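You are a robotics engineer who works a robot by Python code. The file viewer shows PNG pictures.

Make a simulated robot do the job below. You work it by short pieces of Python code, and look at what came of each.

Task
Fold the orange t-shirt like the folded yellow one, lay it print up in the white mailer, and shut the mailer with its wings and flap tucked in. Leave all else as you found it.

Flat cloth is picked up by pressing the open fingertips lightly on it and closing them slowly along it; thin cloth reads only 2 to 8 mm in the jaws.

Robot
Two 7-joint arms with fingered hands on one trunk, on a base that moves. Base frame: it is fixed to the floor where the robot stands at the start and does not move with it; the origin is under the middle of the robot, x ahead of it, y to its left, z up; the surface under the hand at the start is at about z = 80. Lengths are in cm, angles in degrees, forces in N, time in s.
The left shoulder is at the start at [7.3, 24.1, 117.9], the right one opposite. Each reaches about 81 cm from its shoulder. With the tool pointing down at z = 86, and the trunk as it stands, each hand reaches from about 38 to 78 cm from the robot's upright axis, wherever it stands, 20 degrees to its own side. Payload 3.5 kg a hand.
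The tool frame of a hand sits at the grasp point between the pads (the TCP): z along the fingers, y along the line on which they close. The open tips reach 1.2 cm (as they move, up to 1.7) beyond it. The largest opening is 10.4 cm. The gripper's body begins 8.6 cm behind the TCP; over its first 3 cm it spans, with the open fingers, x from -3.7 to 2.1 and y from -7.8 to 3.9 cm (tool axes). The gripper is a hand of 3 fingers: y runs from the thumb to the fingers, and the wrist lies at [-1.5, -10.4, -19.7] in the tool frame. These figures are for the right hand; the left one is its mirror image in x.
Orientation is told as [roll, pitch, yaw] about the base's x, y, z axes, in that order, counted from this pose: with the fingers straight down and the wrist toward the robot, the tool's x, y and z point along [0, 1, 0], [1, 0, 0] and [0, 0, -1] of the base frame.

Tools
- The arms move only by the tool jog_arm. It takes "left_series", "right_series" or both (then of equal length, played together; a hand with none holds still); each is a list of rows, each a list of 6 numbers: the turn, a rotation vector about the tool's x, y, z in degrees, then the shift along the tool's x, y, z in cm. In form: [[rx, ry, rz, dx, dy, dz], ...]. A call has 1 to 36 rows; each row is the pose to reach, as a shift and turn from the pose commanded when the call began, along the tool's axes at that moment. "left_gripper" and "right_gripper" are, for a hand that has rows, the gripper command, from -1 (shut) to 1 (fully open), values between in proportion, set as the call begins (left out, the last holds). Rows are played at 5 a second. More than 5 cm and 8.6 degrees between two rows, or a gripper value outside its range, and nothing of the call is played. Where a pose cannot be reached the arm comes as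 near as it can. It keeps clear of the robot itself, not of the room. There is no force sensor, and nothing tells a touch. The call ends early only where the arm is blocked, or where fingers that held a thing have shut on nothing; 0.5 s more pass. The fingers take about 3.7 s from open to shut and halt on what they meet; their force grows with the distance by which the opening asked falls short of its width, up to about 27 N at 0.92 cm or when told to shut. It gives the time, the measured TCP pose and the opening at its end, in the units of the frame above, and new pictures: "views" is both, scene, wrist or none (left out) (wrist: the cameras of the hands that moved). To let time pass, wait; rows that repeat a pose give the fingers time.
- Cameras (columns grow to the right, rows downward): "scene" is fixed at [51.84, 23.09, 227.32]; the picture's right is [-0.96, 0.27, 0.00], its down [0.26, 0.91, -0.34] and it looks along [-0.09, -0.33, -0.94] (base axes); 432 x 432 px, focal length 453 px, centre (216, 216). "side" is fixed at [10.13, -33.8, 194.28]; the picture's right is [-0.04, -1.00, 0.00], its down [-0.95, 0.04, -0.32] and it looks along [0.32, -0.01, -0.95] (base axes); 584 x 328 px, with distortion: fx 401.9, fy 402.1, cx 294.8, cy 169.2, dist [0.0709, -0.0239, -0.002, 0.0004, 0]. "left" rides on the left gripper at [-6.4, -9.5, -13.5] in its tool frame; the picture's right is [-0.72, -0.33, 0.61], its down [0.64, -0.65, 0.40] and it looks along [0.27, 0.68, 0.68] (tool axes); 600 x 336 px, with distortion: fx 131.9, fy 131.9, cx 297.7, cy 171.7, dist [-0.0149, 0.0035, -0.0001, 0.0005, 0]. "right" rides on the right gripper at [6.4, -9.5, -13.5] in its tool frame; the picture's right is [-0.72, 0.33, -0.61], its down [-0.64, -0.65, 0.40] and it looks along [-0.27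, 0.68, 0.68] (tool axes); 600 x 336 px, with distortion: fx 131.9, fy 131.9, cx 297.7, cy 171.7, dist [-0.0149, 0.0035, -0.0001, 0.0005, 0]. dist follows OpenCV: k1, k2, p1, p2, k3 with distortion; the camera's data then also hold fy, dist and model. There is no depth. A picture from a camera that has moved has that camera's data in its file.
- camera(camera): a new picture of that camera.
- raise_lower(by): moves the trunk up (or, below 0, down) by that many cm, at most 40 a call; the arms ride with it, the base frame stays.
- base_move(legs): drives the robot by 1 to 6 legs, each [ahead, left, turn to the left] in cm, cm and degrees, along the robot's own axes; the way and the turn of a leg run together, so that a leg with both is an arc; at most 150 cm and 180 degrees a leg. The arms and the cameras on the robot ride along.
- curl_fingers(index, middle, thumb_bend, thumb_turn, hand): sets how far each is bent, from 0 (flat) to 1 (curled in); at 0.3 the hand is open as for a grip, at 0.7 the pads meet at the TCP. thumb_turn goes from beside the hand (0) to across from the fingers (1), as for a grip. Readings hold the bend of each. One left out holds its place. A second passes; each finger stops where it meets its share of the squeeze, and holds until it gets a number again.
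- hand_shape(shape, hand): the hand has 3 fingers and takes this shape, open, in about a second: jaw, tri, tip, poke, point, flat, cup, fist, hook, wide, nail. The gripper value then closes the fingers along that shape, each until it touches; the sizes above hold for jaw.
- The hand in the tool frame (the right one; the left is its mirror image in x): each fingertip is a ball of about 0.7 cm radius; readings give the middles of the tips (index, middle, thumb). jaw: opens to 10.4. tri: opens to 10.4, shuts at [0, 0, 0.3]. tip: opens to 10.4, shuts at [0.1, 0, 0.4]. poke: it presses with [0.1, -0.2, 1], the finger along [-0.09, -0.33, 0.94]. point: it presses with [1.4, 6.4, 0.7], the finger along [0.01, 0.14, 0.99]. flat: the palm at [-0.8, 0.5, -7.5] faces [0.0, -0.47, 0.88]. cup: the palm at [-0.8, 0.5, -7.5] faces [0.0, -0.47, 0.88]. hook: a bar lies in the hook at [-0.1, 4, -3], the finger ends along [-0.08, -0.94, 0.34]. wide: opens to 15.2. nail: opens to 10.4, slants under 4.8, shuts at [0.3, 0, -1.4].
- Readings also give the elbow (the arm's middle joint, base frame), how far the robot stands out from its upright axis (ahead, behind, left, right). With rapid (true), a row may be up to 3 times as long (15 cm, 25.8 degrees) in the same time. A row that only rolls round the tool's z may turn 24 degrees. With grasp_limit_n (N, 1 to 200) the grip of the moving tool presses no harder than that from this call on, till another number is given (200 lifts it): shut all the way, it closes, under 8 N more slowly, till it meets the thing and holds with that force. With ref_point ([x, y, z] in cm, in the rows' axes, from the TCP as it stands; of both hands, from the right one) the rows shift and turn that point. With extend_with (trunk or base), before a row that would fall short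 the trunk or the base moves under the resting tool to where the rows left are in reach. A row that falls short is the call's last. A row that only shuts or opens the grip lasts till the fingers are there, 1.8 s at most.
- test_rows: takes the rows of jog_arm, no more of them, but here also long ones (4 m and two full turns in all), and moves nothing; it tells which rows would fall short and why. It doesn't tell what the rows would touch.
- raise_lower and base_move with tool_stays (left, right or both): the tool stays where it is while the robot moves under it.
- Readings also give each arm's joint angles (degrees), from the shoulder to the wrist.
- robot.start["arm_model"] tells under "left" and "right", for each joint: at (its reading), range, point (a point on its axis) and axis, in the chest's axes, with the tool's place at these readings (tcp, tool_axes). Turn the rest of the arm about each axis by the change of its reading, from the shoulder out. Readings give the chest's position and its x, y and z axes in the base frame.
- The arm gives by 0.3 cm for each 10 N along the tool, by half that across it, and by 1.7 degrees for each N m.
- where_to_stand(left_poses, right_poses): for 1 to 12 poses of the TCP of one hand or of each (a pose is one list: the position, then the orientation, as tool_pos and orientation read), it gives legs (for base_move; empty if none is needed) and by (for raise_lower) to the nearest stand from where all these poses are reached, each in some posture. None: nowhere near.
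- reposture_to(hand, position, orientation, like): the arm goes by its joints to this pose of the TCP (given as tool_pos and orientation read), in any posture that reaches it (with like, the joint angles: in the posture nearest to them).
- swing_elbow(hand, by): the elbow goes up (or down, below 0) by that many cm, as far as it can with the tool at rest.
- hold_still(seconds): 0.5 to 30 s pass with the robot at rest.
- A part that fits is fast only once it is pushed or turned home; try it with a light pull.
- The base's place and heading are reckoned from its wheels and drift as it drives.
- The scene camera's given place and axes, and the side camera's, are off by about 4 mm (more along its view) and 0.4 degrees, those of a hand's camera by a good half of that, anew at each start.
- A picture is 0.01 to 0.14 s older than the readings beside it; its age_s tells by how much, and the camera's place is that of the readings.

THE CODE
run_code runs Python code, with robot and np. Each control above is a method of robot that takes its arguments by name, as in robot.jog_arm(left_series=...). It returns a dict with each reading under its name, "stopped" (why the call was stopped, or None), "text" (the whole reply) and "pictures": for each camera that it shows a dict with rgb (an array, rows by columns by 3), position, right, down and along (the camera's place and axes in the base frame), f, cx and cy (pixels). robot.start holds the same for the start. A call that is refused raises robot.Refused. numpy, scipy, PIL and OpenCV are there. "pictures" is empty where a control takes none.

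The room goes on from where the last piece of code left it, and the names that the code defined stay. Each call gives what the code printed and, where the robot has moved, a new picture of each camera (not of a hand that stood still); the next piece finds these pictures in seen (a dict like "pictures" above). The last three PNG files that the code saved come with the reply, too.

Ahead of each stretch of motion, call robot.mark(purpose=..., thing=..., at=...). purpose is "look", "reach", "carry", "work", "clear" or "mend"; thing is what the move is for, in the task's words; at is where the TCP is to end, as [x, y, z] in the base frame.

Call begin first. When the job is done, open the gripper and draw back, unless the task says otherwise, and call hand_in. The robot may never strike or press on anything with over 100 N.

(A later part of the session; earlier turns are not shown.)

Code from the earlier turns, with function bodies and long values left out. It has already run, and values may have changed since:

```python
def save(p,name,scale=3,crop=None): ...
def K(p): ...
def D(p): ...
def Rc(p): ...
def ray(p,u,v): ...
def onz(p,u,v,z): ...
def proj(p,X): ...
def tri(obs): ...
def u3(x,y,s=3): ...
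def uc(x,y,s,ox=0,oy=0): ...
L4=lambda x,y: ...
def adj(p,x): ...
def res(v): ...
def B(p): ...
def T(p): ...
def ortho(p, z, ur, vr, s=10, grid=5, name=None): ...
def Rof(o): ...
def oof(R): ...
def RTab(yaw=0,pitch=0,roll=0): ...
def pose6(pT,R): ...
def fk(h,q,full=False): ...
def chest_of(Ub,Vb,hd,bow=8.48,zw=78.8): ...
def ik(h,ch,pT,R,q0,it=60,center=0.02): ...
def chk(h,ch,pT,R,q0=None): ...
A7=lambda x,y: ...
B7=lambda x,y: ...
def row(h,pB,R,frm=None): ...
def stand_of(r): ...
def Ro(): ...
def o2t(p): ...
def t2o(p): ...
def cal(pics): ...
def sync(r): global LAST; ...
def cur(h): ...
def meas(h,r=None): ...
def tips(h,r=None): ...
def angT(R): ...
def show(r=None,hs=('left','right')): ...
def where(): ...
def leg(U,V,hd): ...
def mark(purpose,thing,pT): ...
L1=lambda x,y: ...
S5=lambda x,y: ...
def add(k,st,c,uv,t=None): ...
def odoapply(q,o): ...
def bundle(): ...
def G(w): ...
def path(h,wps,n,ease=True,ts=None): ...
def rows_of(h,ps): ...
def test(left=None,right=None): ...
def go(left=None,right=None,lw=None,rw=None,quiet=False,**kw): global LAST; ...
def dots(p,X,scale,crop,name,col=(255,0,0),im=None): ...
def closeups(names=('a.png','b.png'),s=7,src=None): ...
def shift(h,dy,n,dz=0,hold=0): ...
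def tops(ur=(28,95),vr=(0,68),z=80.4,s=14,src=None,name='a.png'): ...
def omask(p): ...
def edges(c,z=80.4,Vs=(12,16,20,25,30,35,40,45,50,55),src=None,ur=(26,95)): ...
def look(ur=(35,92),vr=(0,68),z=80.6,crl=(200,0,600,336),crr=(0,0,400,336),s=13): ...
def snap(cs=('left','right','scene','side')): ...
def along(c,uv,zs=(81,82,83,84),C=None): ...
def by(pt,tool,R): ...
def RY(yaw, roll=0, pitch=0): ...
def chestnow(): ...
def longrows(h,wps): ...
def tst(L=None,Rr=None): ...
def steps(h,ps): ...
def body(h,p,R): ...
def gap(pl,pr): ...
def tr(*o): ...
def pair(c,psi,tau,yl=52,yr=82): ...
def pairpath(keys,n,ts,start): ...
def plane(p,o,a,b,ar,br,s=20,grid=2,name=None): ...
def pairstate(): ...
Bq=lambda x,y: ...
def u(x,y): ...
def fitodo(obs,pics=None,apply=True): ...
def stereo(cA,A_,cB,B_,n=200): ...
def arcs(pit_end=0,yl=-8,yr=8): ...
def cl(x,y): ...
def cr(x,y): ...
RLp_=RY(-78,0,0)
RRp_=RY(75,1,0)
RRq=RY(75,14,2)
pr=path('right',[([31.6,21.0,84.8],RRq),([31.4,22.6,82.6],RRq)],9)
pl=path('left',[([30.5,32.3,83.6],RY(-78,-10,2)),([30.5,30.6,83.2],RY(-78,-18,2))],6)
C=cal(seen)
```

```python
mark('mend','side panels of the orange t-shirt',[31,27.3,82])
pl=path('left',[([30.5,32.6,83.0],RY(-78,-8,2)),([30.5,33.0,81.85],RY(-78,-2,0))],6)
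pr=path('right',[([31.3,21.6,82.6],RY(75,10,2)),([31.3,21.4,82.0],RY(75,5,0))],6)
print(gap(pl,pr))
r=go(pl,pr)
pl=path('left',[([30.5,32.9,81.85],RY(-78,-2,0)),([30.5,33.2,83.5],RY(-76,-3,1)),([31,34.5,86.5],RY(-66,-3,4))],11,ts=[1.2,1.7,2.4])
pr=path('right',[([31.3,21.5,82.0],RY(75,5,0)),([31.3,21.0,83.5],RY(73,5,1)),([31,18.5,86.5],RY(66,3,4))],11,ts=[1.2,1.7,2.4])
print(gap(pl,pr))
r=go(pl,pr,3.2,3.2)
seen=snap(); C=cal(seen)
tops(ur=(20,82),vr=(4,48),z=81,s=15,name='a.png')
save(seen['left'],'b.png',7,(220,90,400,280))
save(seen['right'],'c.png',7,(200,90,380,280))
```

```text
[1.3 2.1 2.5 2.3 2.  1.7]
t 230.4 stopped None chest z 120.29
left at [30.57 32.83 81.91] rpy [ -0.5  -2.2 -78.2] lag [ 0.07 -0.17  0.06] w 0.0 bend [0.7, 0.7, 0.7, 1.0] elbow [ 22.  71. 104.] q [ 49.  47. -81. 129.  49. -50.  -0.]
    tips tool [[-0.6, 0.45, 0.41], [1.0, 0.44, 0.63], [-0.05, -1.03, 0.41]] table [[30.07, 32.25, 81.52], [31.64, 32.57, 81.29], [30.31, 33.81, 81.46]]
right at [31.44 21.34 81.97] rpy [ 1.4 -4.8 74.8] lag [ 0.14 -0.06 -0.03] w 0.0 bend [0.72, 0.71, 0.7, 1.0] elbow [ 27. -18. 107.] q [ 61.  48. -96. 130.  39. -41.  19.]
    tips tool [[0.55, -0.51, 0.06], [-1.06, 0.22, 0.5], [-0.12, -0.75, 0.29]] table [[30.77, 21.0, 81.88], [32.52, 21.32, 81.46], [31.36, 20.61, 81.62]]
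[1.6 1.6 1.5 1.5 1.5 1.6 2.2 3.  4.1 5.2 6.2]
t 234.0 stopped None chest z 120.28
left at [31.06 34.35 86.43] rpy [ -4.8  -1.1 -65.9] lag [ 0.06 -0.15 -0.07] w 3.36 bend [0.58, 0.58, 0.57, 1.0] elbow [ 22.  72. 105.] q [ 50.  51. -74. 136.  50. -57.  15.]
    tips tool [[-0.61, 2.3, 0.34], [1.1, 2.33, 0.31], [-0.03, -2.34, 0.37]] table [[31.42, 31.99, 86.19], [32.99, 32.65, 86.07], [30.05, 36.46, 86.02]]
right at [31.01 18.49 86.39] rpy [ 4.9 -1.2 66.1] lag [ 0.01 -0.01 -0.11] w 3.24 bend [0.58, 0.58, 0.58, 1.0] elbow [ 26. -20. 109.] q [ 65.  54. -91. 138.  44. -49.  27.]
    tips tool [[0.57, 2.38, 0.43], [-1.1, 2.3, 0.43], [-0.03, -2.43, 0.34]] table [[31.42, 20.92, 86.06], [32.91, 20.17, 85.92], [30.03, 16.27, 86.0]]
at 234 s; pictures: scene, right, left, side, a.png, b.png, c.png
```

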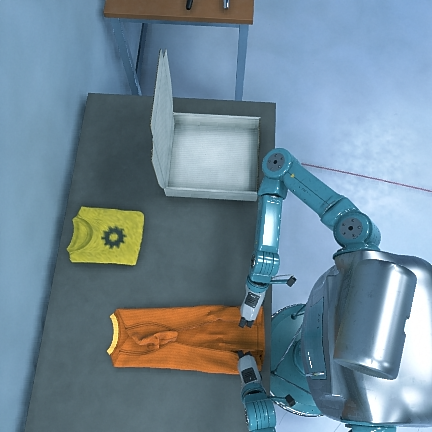

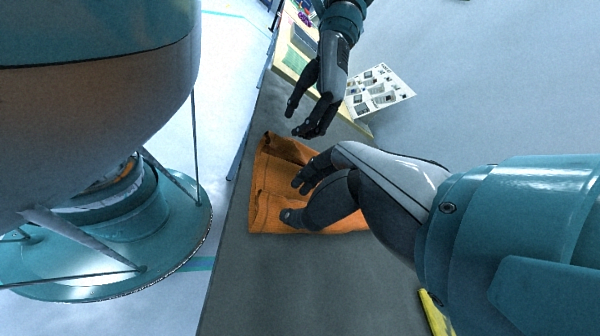

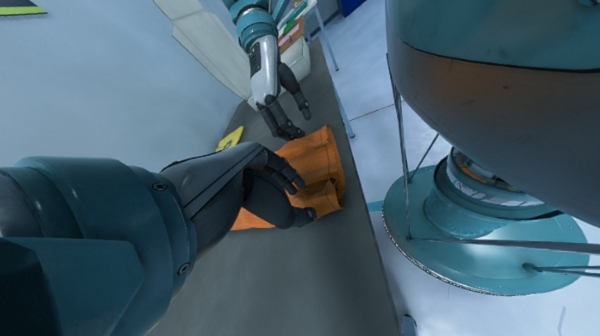

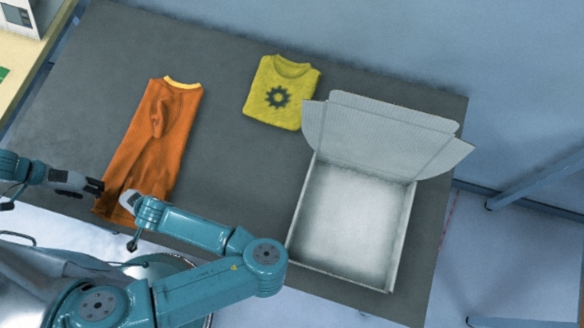

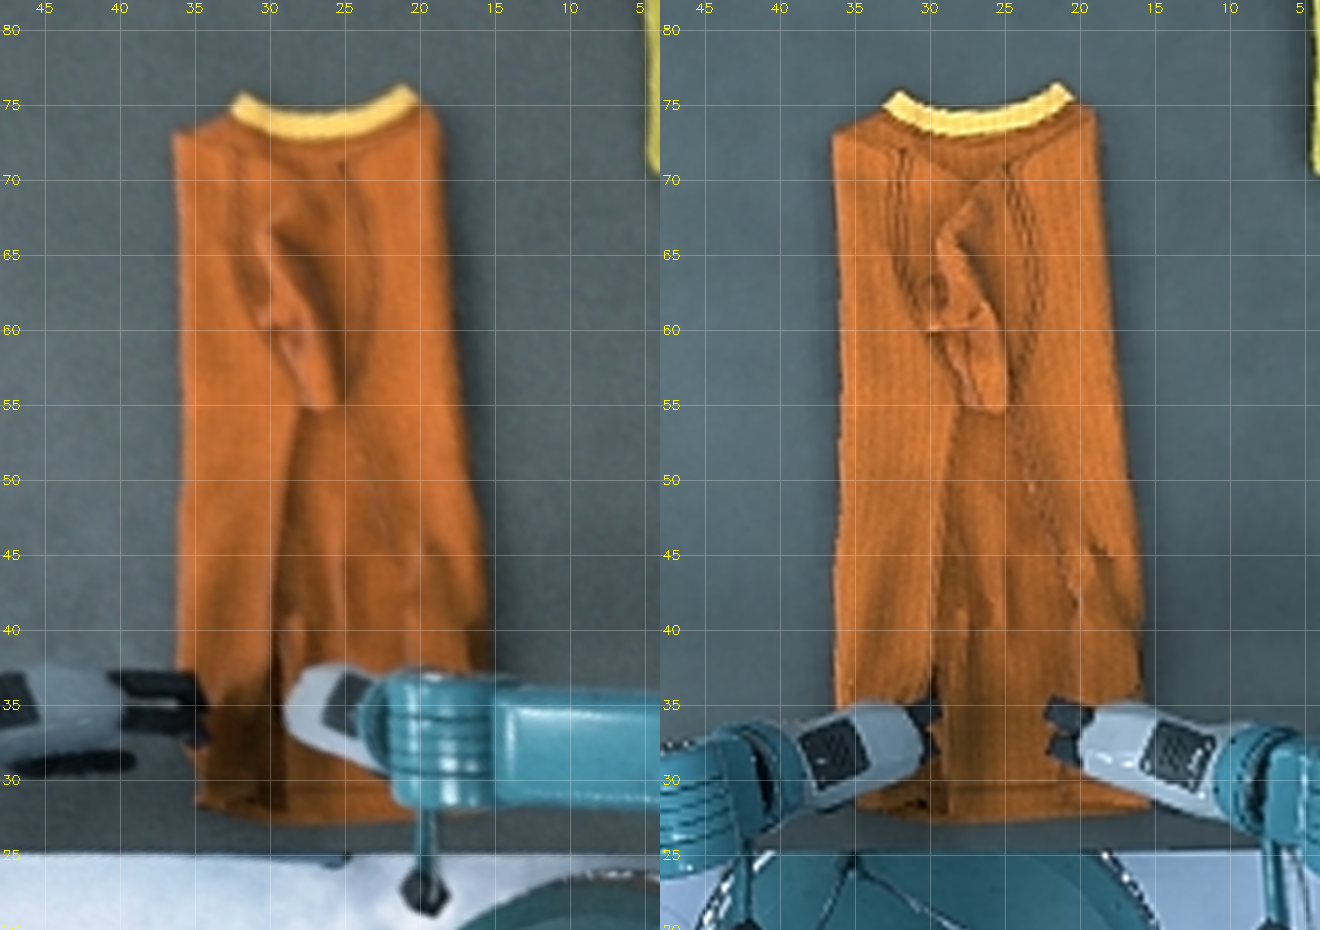

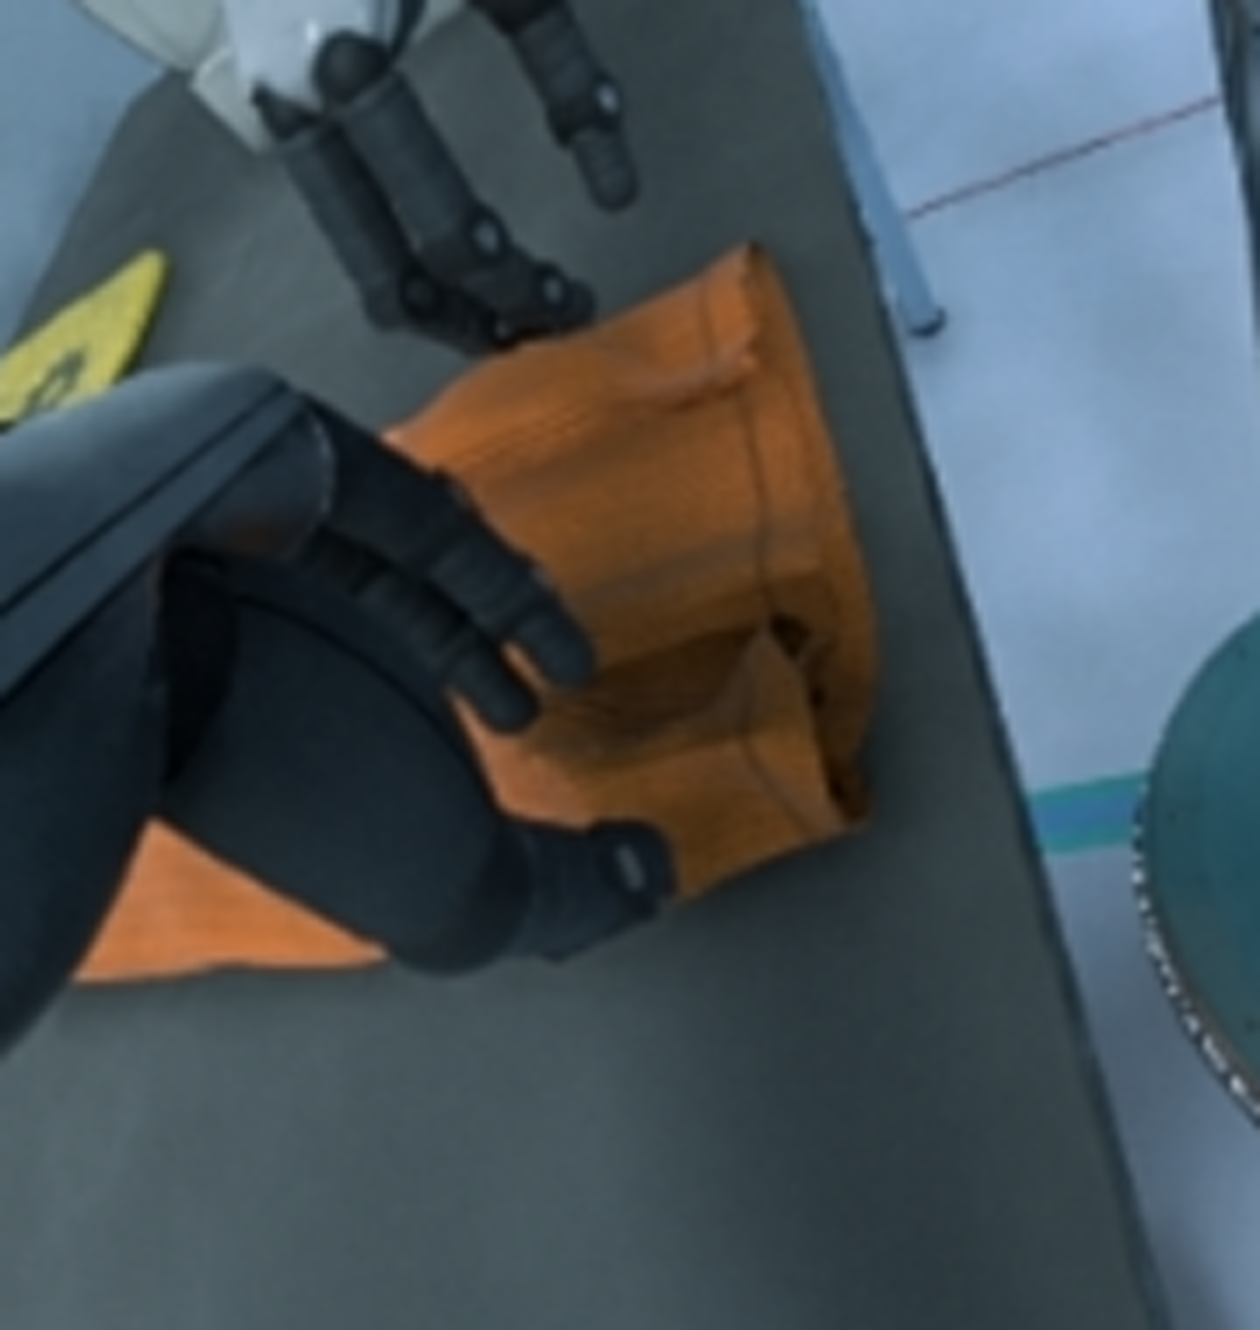

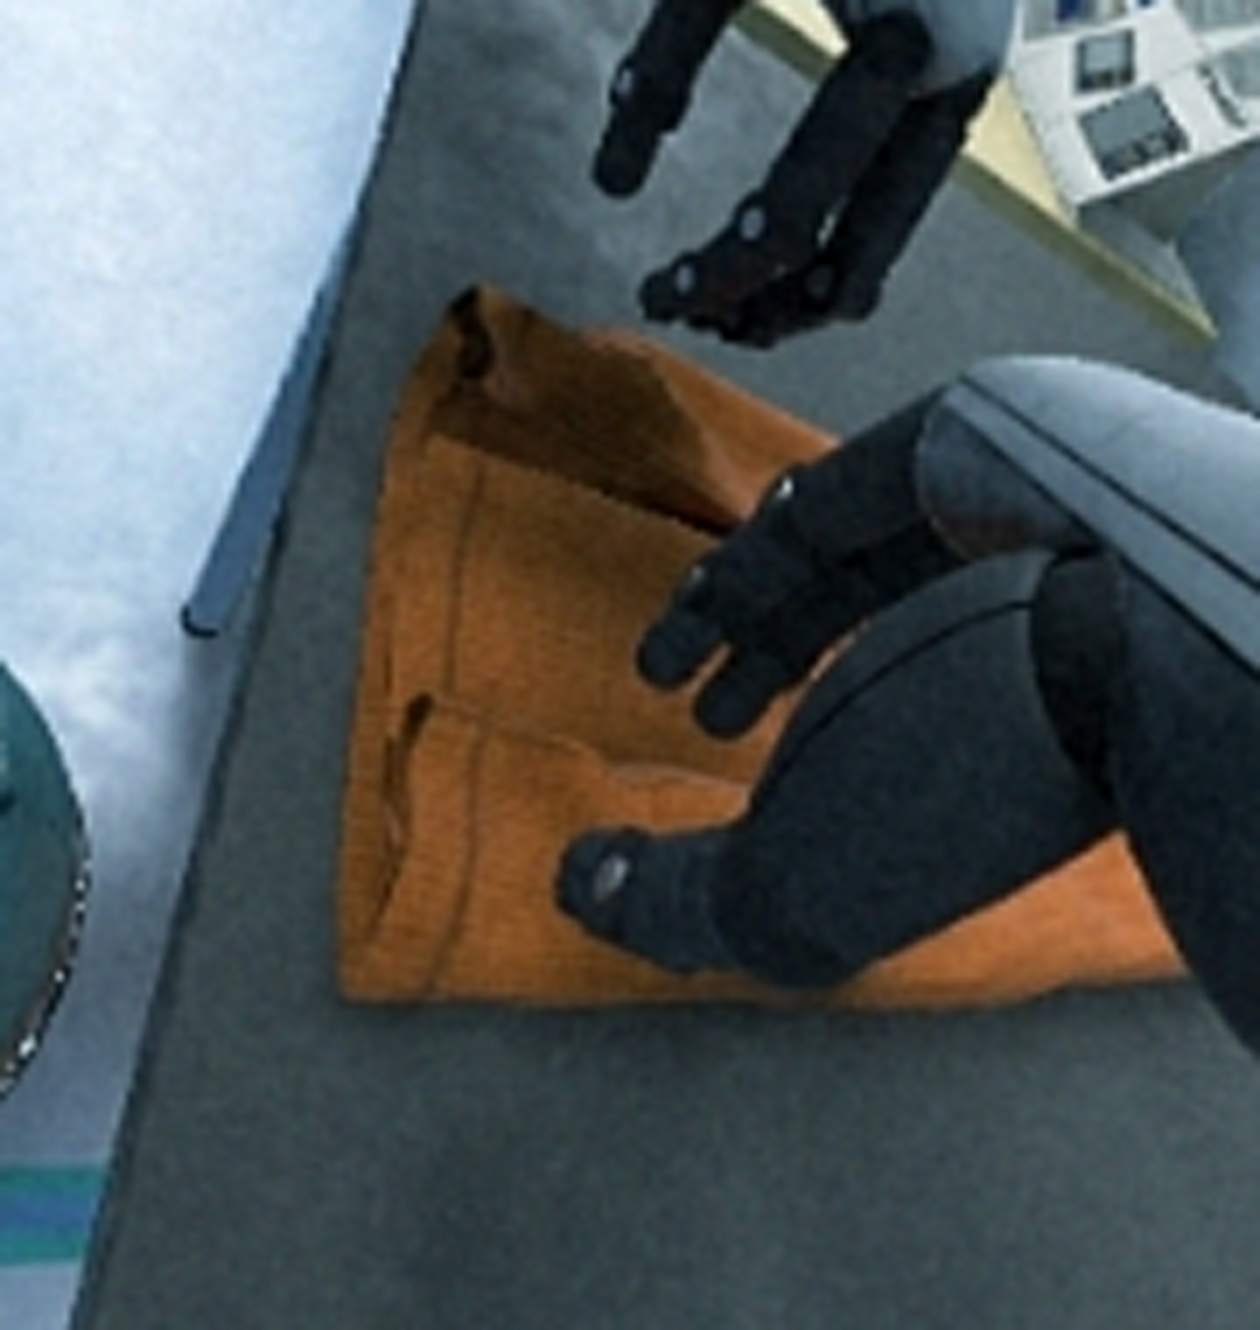

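```python
RLe=RTab(-40,-4.5);RRe=RTab(40,-4.5)
pl=path('left',[([29.5,32.5,83.3],RTab(-44,-2)),([29.4,32.3,81.45],RLe)],8,ts=[2,3])
pr=path('right',[([29.5,17.9,83.3],RTab(44,-2)),([29.4,17.9,81.42],RRe)],8,ts=[2,3])
print(steps('left',pl),steps('right',pr)); ok=test(pl,pr); print(gap(pl,pr).min())
if ok:
    mark('reach','hem of the orange t-shirt',[29.4,25.1,81.4])
    r=go(pl,pr,4,4)
    seen=snap(); C=cal(seen)
    save(seen['left'],'b.png',7,(220,90,400,280))
    save(seen['right'],'c.png',7,(200,90,380,280))
```

```text
(np.float64(0.91), np.float64(5.32)) (np.float64(0.83), np.float64(5.32))
["left hand would fall short: row 5, 6, 7, 8 (row 5: the arm would meet the robot's body; short by 0.9 cm and 4.0 degrees; the last pose is in reach with the trunk moved by 5.0 cm; with extend_with the robot looks for a place from which the rows are in reach)"]
5.8
at 234 s; pictures: scene, side
```

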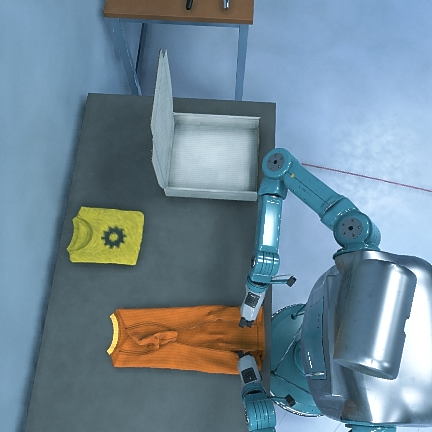

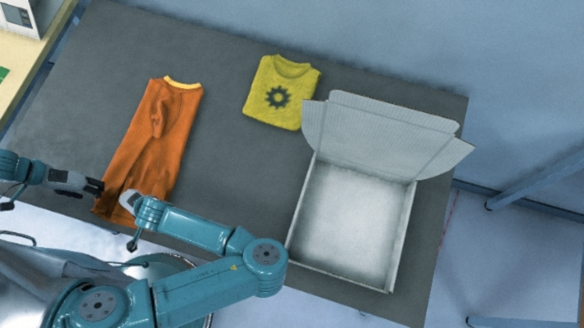

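```python
mark('reach','hem of the orange t-shirt',[29.4,25.1,81.4])
r=robot.raise_lower(by=6,tool_stays='both'); sync(r); show()
pl=path('left',[([29.5,32.5,83.3],RTab(-42,-2)),([29.4,32.3,81.45],RLe)],8,ts=[2,3])
pr=path('right',[([29.5,17.9,83.3],RTab(42,-2)),([29.4,17.9,81.42],RRe)],8,ts=[2,3])
print(steps('left',pl),steps('right',pr)); ok=test(pl,pr); print(gap(pl,pr).min())
if ok:
    r=go(pl,pr,4,4)
    seen=snap(); C=cal(seen)
    save(seen['left'],'b.png',7,(220,90,400,280))
    save(seen['right'],'c.png',7,(200,90,380,280))
```

```text
t 235.5 stopped None chest z 126.25
left at [31.04 34.35 86.31] rpy [ -4.8  -1.  -66. ] lag [0. 0. 0.] w 3.36 bend [0.58, 0.58, 0.57, 1.0] elbow [ 20.  71. 110.] q [ 46.  49. -80. 125.  47. -47.  10.]
    tips tool [[-0.61, 2.3, 0.34], [1.1, 2.33, 0.31], [-0.03, -2.34, 0.37]] table [[31.39, 31.99, 86.06], [32.97, 32.65, 85.95], [30.04, 36.46, 85.9]]
right at [31.08 18.52 86.35] rpy [ 5.  -1.1 66.2] lag [0. 0. 0.] w 3.24 bend [0.58, 0.58, 0.58, 1.0] elbow [ 24. -19. 113.] q [ 59.  51. -97. 127.  40. -40.  25.]
    tips tool [[0.57, 2.38, 0.43], [-1.1, 2.3, 0.43], [-0.03, -2.43, 0.34]] table [[31.49, 20.95, 86.02], [32.98, 20.21, 85.87], [30.1, 16.31, 85.96]]
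(np.float64(0.87), np.float64(6.05)) (np.float64(0.81), np.float64(6.09))
['every row is in reach']
5.9
t 237.6 stopped None chest z 126.26
left at [29.38 32.3  81.54] rpy [ -0.1  -4.4 -40.1] lag [-0.02  0.    0.09] w 4.02 bend [0.55, 0.55, 0.55, 1.0] elbow [ 13.  68. 103.] q [ 22.  40. -74. 126.  -0. -58.  43.]
    tips tool [[-0.57, 2.64, 0.35], [1.15, 2.71, 0.41], [-0.05, -2.78, 0.27]] table [[31.04, 30.15, 81.39], [32.21, 31.42, 81.34], [27.24, 34.04, 81.06]]
right at [29.4  17.91 81.6 ] rpy [-0.2 -4.6 40.1] lag [-0.    0.01  0.18] w 3.93 bend [0.54, 0.55, 0.55, 1.0] elbow [ 18. -18. 106.] q [ 32.  48. -88. 129.  -6. -57.  58.]
    tips tool [[0.57, 2.86, 0.41], [-1.19, 2.75, 0.36], [-0.05, -2.77, 0.33]] table [[31.24, 20.2, 81.42], [32.28, 18.78, 81.47], [27.34, 16.11, 81.05]]
at 238 s; pictures: scene, right, left, side, b.png, c.png
```

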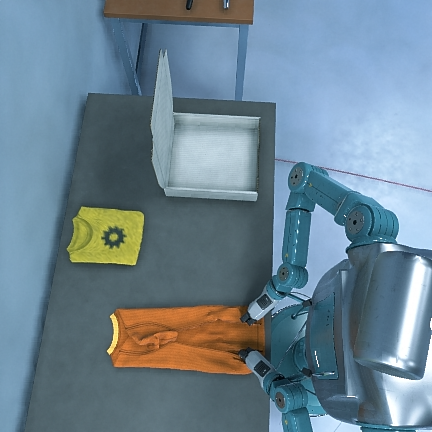

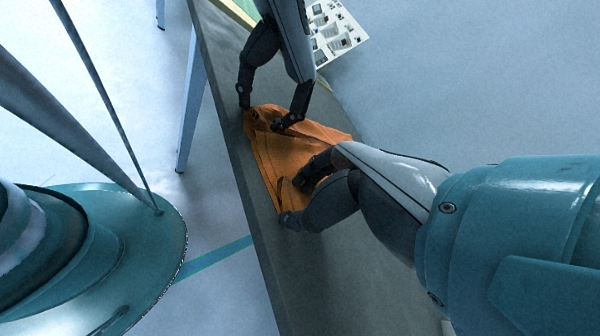

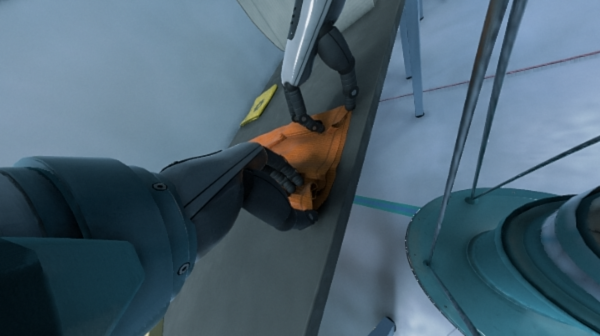

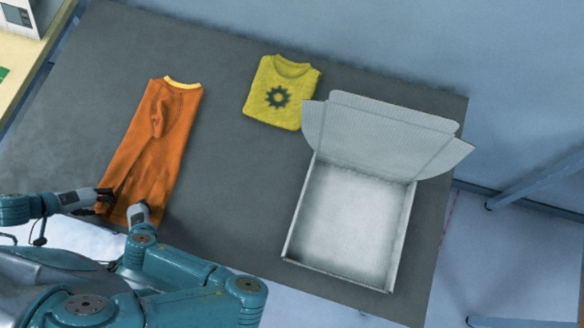

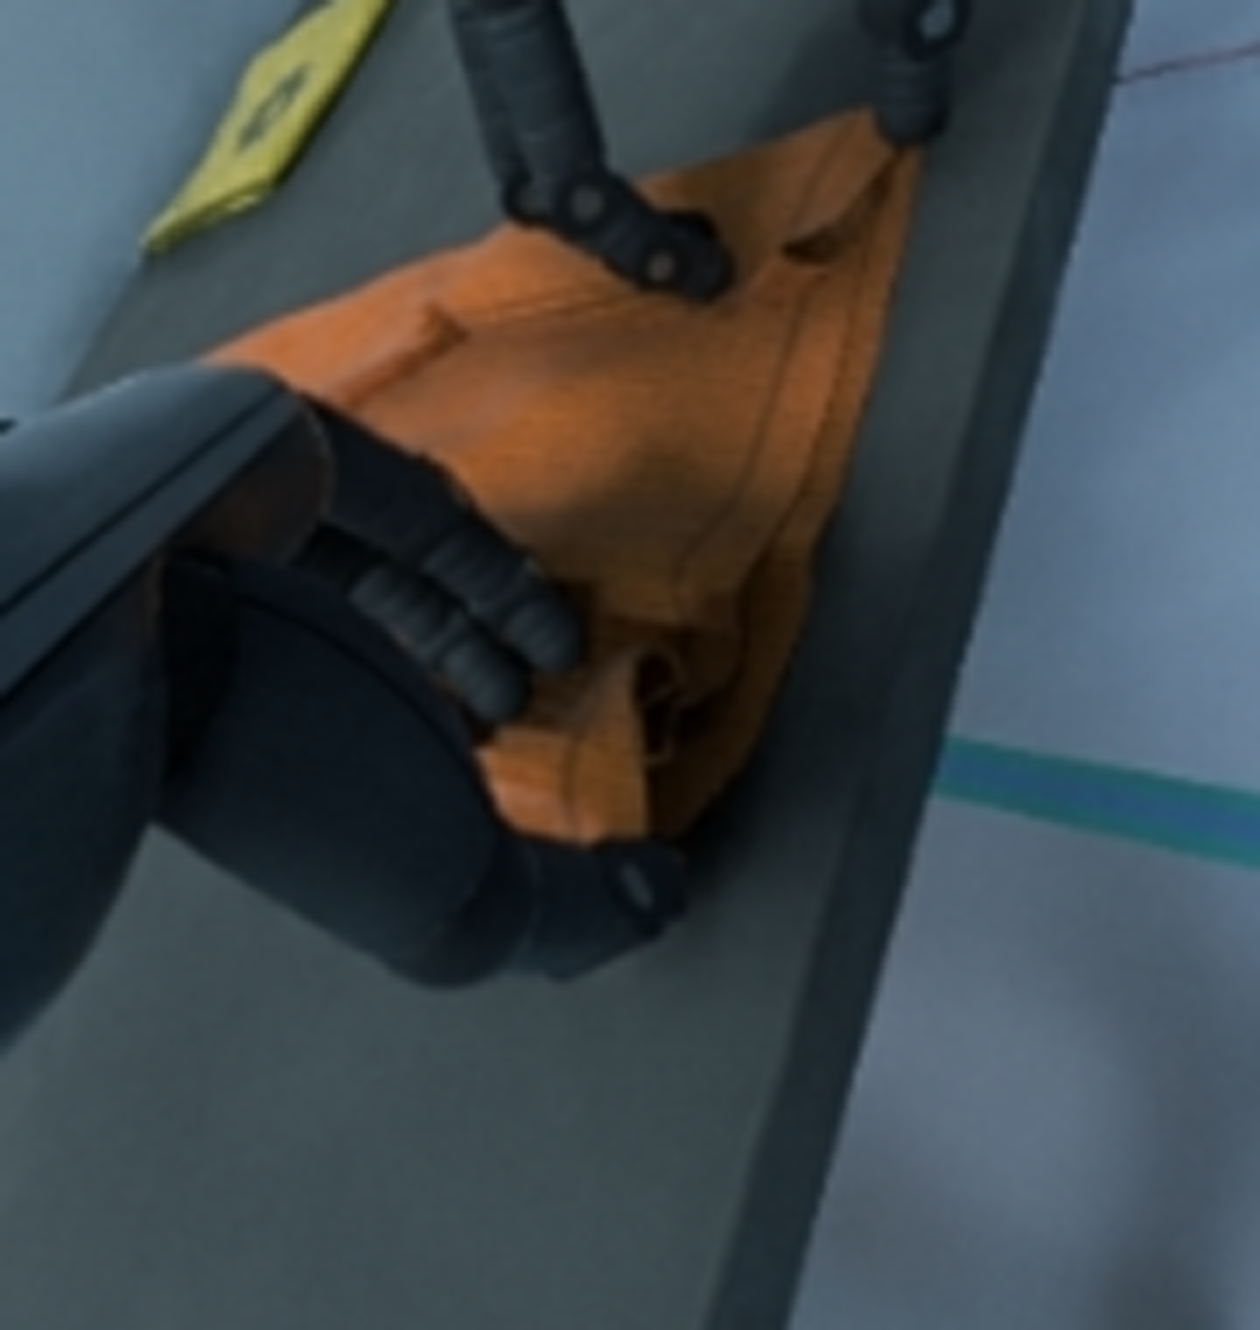

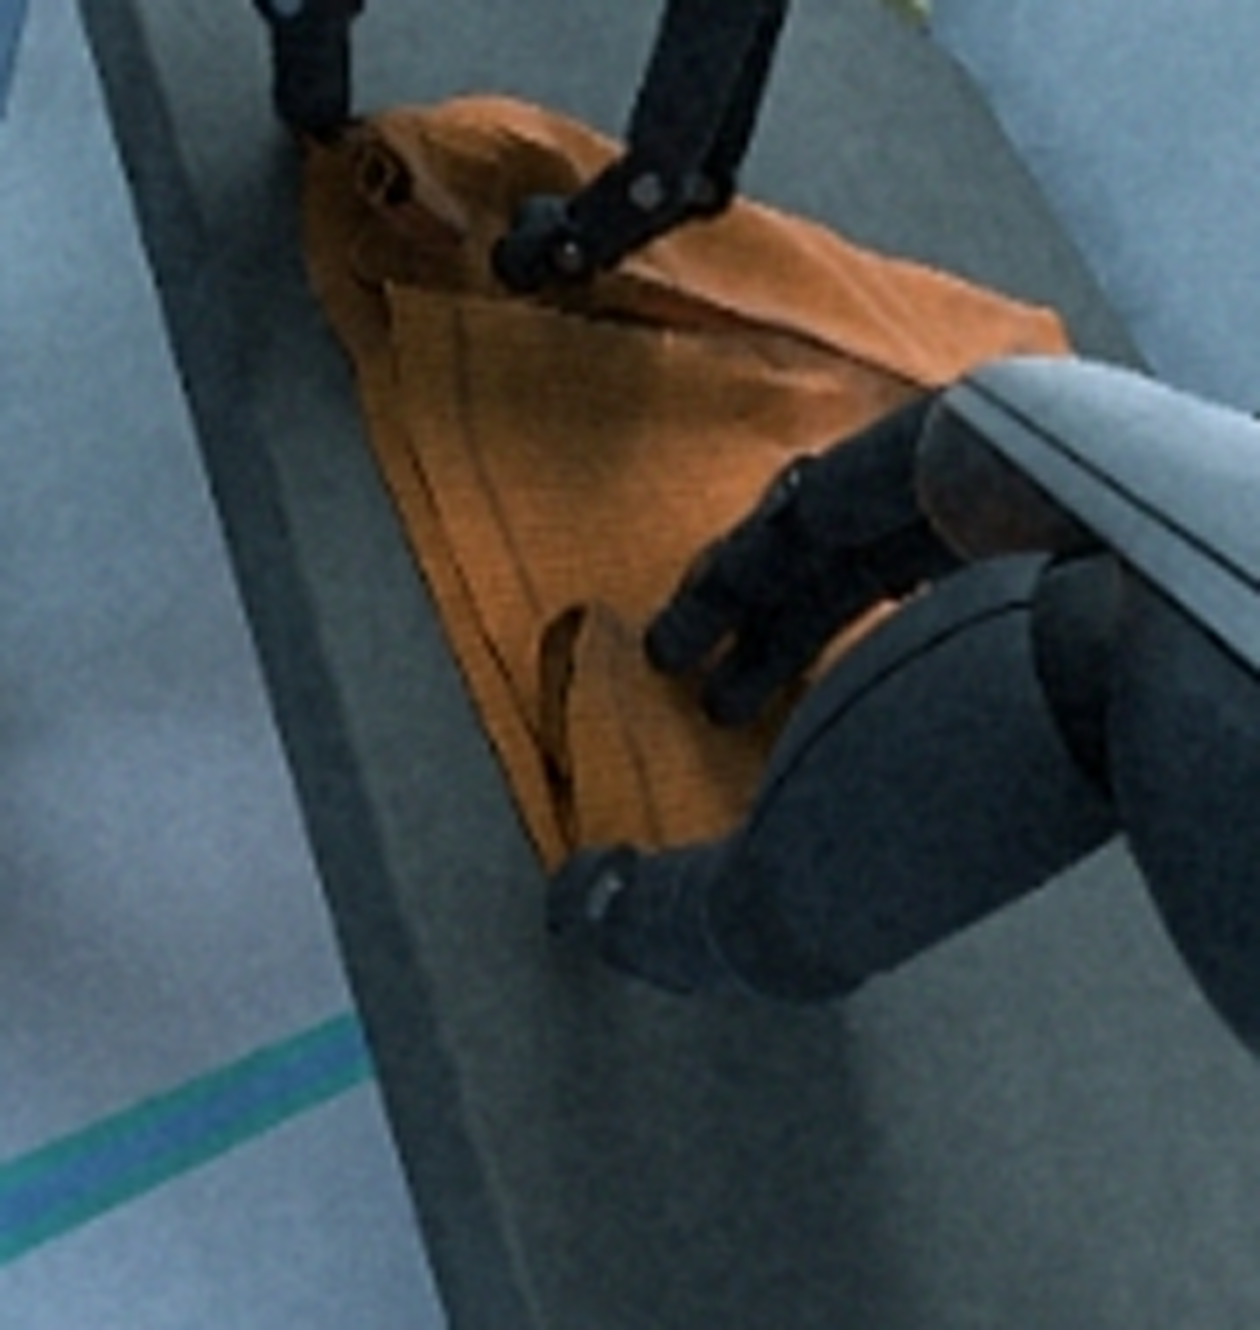

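```python
mark('work','hem of the orange t-shirt',[35,25.3,90.5])
r=go([cur('left')],[cur('right')],0,0)
pl=path('left',[([30.3,32.2,85],RY(-40,0,3)),([35,32.1,91],RY(-38,0,10))],7)
pr=path('right',[([30.5,18.1,85],RY(40,0,3)),([35.4,18.5,91],RY(38,0,10))],7)
ok=test(pl,pr)
if ok:
    r=go(pl,pr)
    seen=snap(); C=cal(seen)
    tops(ur=(20,82),vr=(4,48),z=81,s=15,name='a.png')
    save(seen['left'],'b.png',7,(220,90,400,280))
    save(seen['right'],'c.png',7,(200,90,380,280))
```

```text
t 240.1 stopped None chest z 126.25
left at [29.36 32.26 81.62] rpy [ -0.1  -4.4 -40.2] lag [-0.04 -0.04  0.17] w 0.0 bend [0.69, 0.71, 0.68, 1.0] elbow [ 13.  68. 103.] q [ 22.  40. -74. 126.  -0. -58.  43.]
    tips tool [[-0.76, 0.33, 0.41], [1.37, 0.44, 0.42], [0.0, -1.43, 0.38]] table [[29.14, 31.45, 81.24], [30.6, 33.0, 81.23], [28.29, 33.16, 81.13]]
right at [29.43 17.88 81.63] rpy [-0.2 -4.7 40.1] lag [ 0.03 -0.02  0.21] w 0.0 bend [0.68, 0.7, 0.7, 1.0] elbow [ 18. -18. 106.] q [ 32.  48. -88. 129.  -6. -57.  58.]
    tips tool [[0.69, 0.58, 0.58], [-0.94, 0.64, 0.5], [0.12, -0.98, 0.41]] table [[29.47, 18.81, 81.1], [30.56, 17.59, 81.19], [28.63, 17.36, 81.14]]
['every row is in reach']
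t 242.4 stopped None chest z 126.2
left at [34.98 32.17 91.15] rpy [ -6.3   7.8 -38.4] lag [-0.02  0.07  0.15] w 0.0 bend [0.7, 0.71, 0.68, 1.0] elbow [ 22.  66. 106.] q [ 42.  35. -65. 127.  37. -79.  39.]
    tips tool [[-0.76, 0.33, 0.41], [1.36, 0.35, 0.31], [0.0, -1.43, 0.38]] table [[34.71, 31.37, 90.78], [36.02, 33.03, 90.65], [33.8, 33.05, 90.97]]
right at [35.42 18.51 91.07] rpy [ 5.9  7.9 38.4] lag [0.02 0.01 0.07] w 0.0 bend [0.7, 0.7, 0.7, 1.0] elbow [ 26. -16. 111.] q [ 55.  44. -79. 130.  40. -70.  49.]
    tips tool [[0.61, 0.48, 0.43], [-0.74, 0.57, 0.54], [0.12, -0.98, 0.41]] table [[35.35, 19.29, 90.64], [36.22, 18.28, 90.38], [34.51, 18.0, 90.81]]
at 242 s; pictures: scene, right, left, side, a.png, b.png, c.png
```

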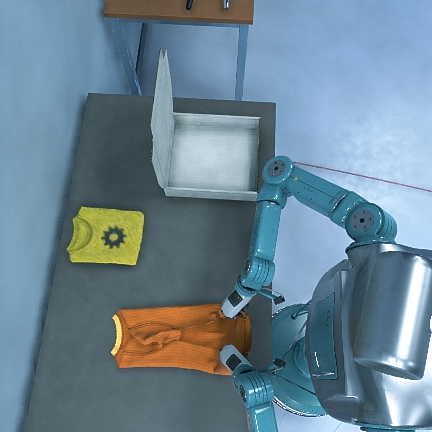

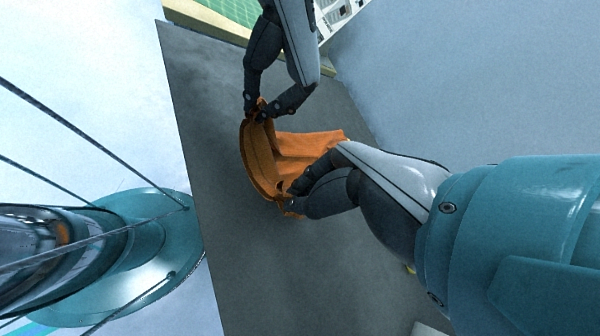

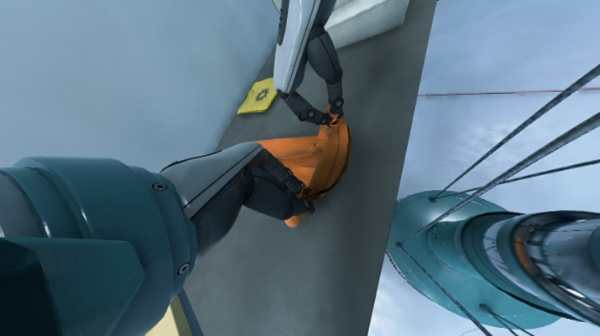

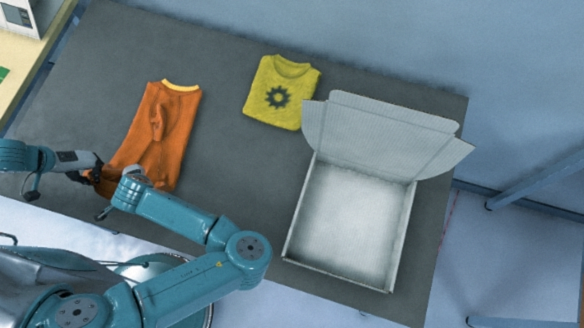

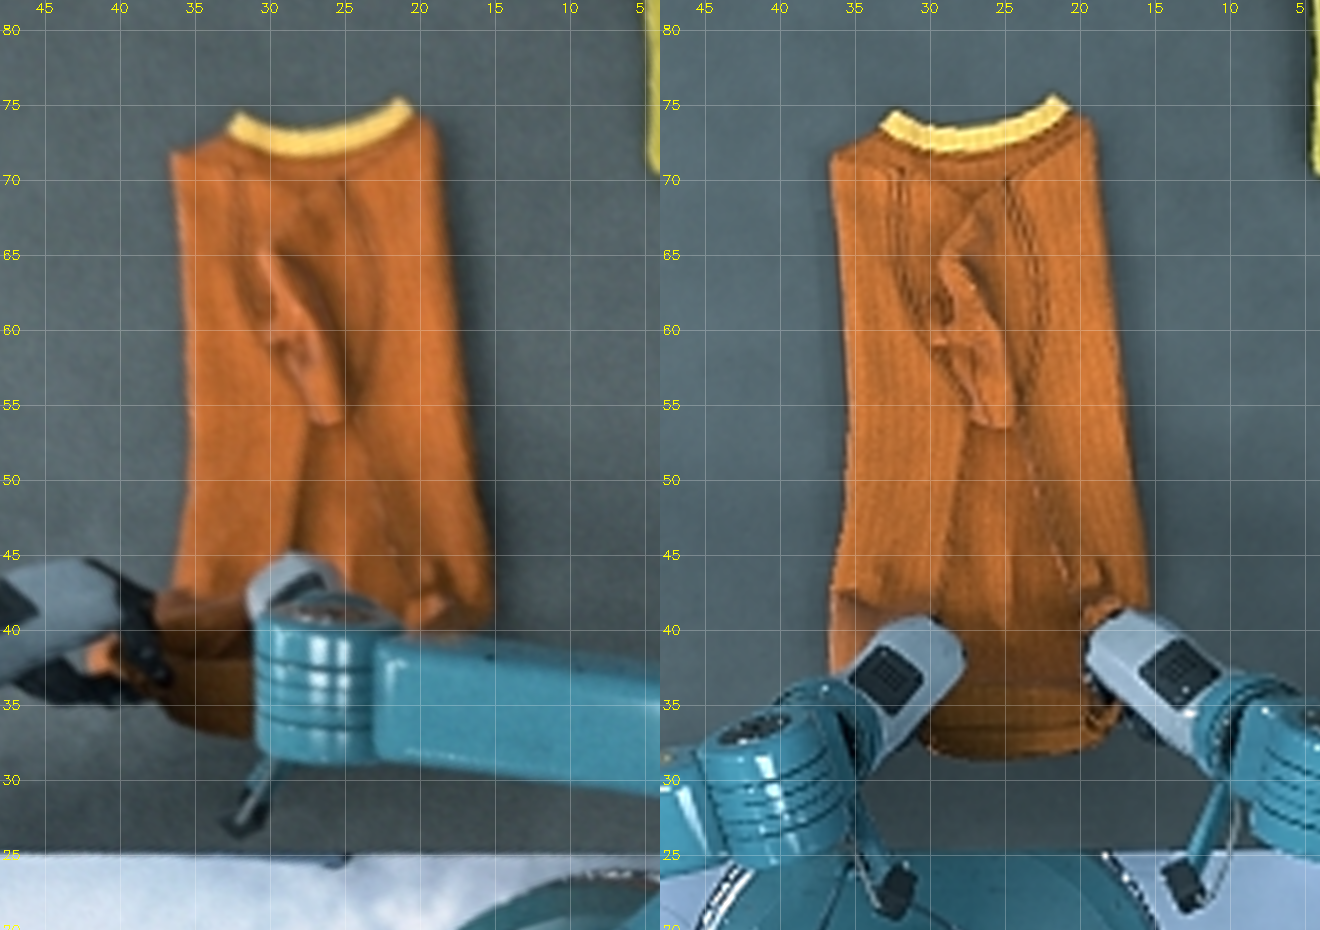

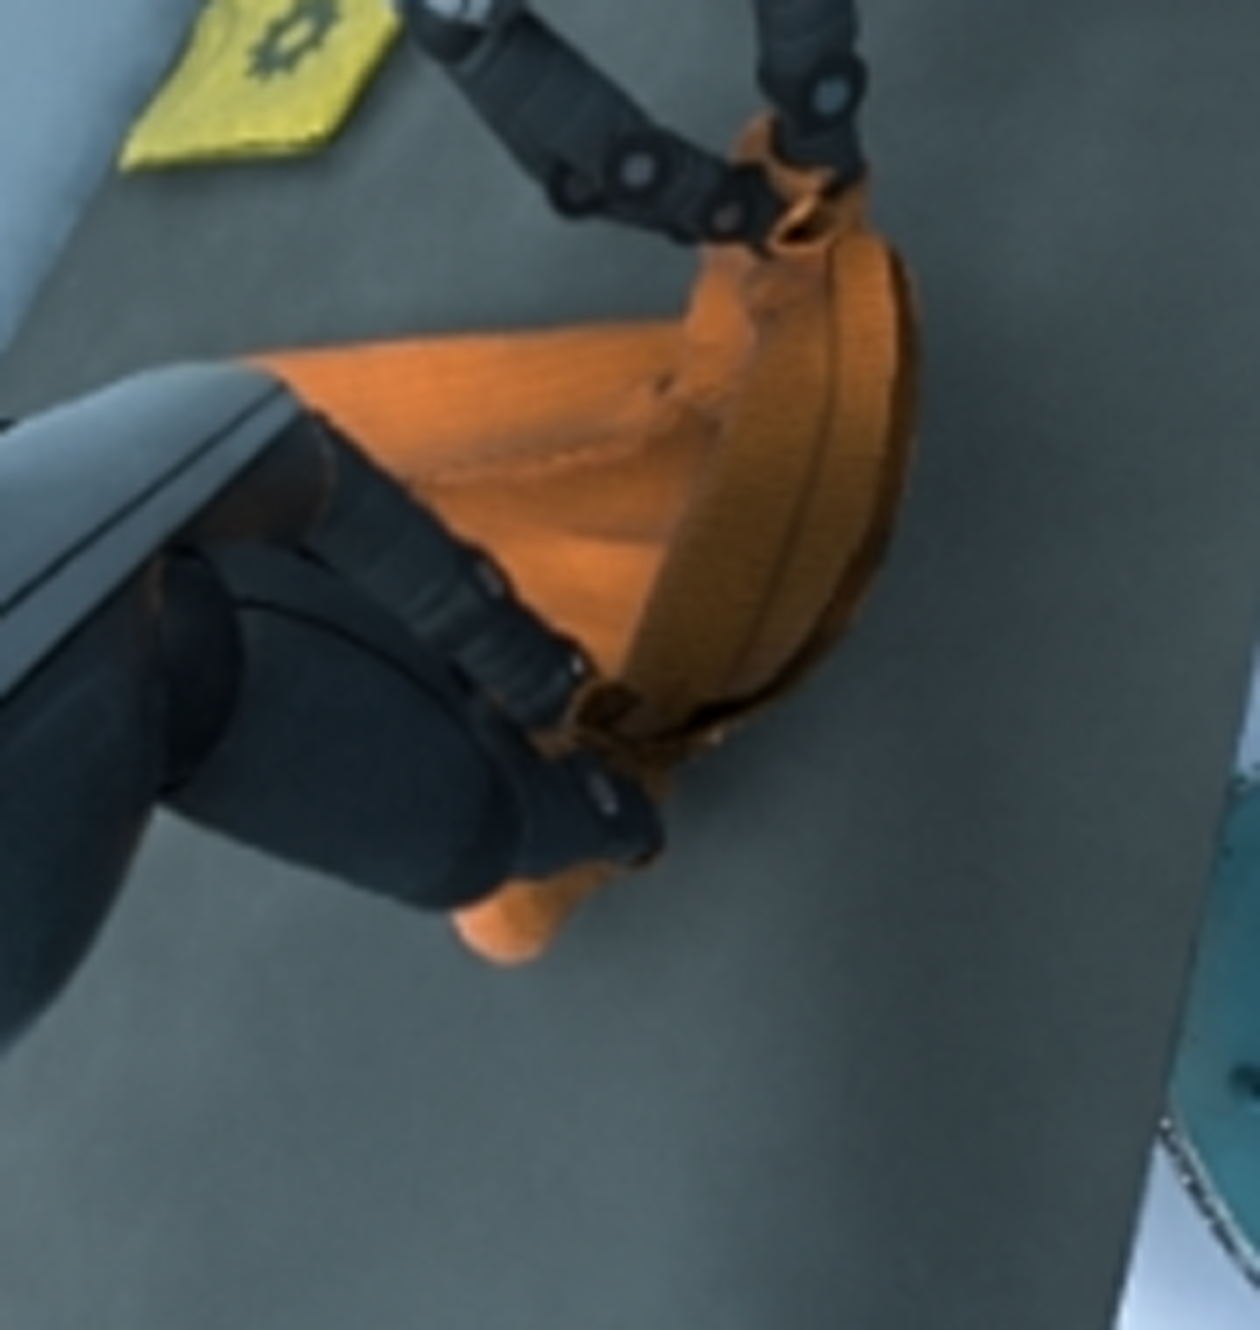

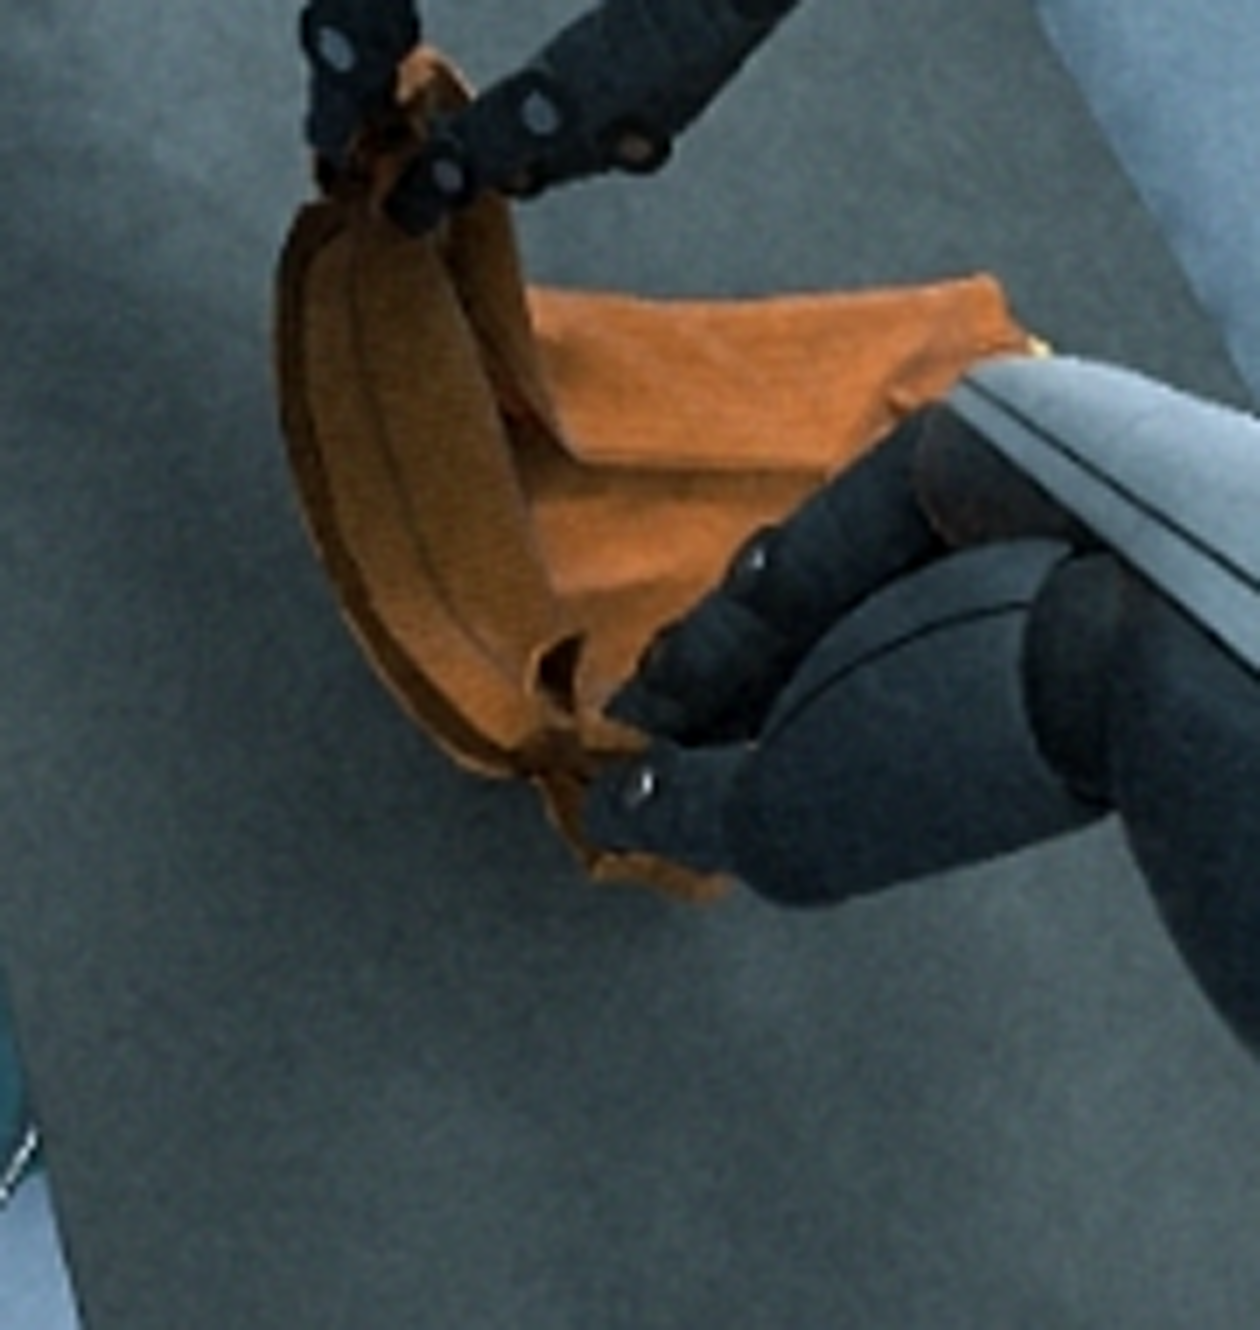

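```python
def LR(U,z,vc,half,yaw,pit,du=0.6): return ([U-du,vc+half,z],RY(-yaw,0,pit)),([U+du,vc-half,z],RY(yaw,0,pit))
K_=[LR(42,97.5,25.6,7.1,35,10,0.4),LR(52,100,26.3,7.2,33,8),LR(60,98.3,27,7.2,32,5),LR(65.5,94,27.4,7.2,31,3)]
pl=path('left',[k[0] for k in K_],14);pr=path('right',[k[1] for k in K_],14)
print(steps('left',pl),steps('right',pr)); ok=test(pl,pr); print(gap(pl,pr).min())
if ok:
    mark('work','hem of the orange t-shirt',[70.6,27.8,83.3])
    r=go(pl,pr)
    r=robot.raise_lower(by=-14,tool_stays='both'); sync(r); show()
    seen=snap(); C=cal(seen)
    tops(ur=(36,84),vr=(4,48),z=81,s=16,name='a.png')
    save(seen['left'],'b.png',2.5,None)
    save(seen['right'],'c.png',2.5,None)
```

```text
(np.float64(3.2), np.float64(1.18)) (np.float64(3.25), np.float64(1.21))
['every row is in reach']
5.0
t 245.9 stopped None chest z 126.27
left at [64.95 34.66 94.03] rpy [ -1.6   2.7 -30.8] lag [0.05 0.06 0.03] w 0.0 bend [0.7, 0.71, 0.68, 1.0] elbow [ 33.  54. 113.] q [ 67.  11. -55.  54.  52. -61.   1.]
    tips tool [[-0.76, 0.33, 0.41], [1.36, 0.35, 0.31], [0.0, -1.43, 0.38]] table [[64.82, 33.84, 93.63], [65.93, 35.65, 93.67], [63.7, 35.39, 93.72]]
right at [66.   20.14 94.11] rpy [ 1.7  2.7 31.1] lag [-0.1  -0.06  0.11] w 0.0 bend [0.7, 0.7, 0.7, 1.0] elbow [ 35.  -1. 116.] q [ 74.  13. -70.  52.  62. -54.   8.]
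    tips tool [[0.61, 0.48, 0.43], [-0.74, 0.57, 0.54], [0.12, -0.98, 0.41]] table [[66.08, 20.91, 93.68], [66.84, 19.8, 93.52], [65.08, 19.74, 93.75]]
t 248.7 stopped None chest z 112.45
left at [64.89 34.65 94.03] rpy [ -1.5   2.6 -30.8] lag [0. 0. 0.] w 0.0 bend [0.7, 0.71, 0.68, 1.0] elbow [ 38.  58. 104.] q [ 82.  18. -52.  77.  55. -81.  14.]
    tips tool [[-0.76, 0.33, 0.41], [1.36, 0.35, 0.31], [0.0, -1.43, 0.38]] table [[64.76, 33.82, 93.63], [65.87, 35.64, 93.67], [63.64, 35.38, 93.72]]
right at [66.09 20.1  94.13] rpy [ 1.7  2.6 31.1] lag [0. 0. 0.] w 0.0 bend [0.7, 0.7, 0.7, 1.0] elbow [ 40.  -6. 107.] q [ 90.  22. -66.  76.  64. -73.  20.]
    tips tool [[0.61, 0.48, 0.43], [-0.74, 0.57, 0.54], [0.12, -0.98, 0.41]] table [[66.17, 20.87, 93.7], [66.93, 19.76, 93.54], [65.17, 19.69, 93.77]]
at 249 s; pictures: scene, right, left, side, a.png, b.png, c.png
```

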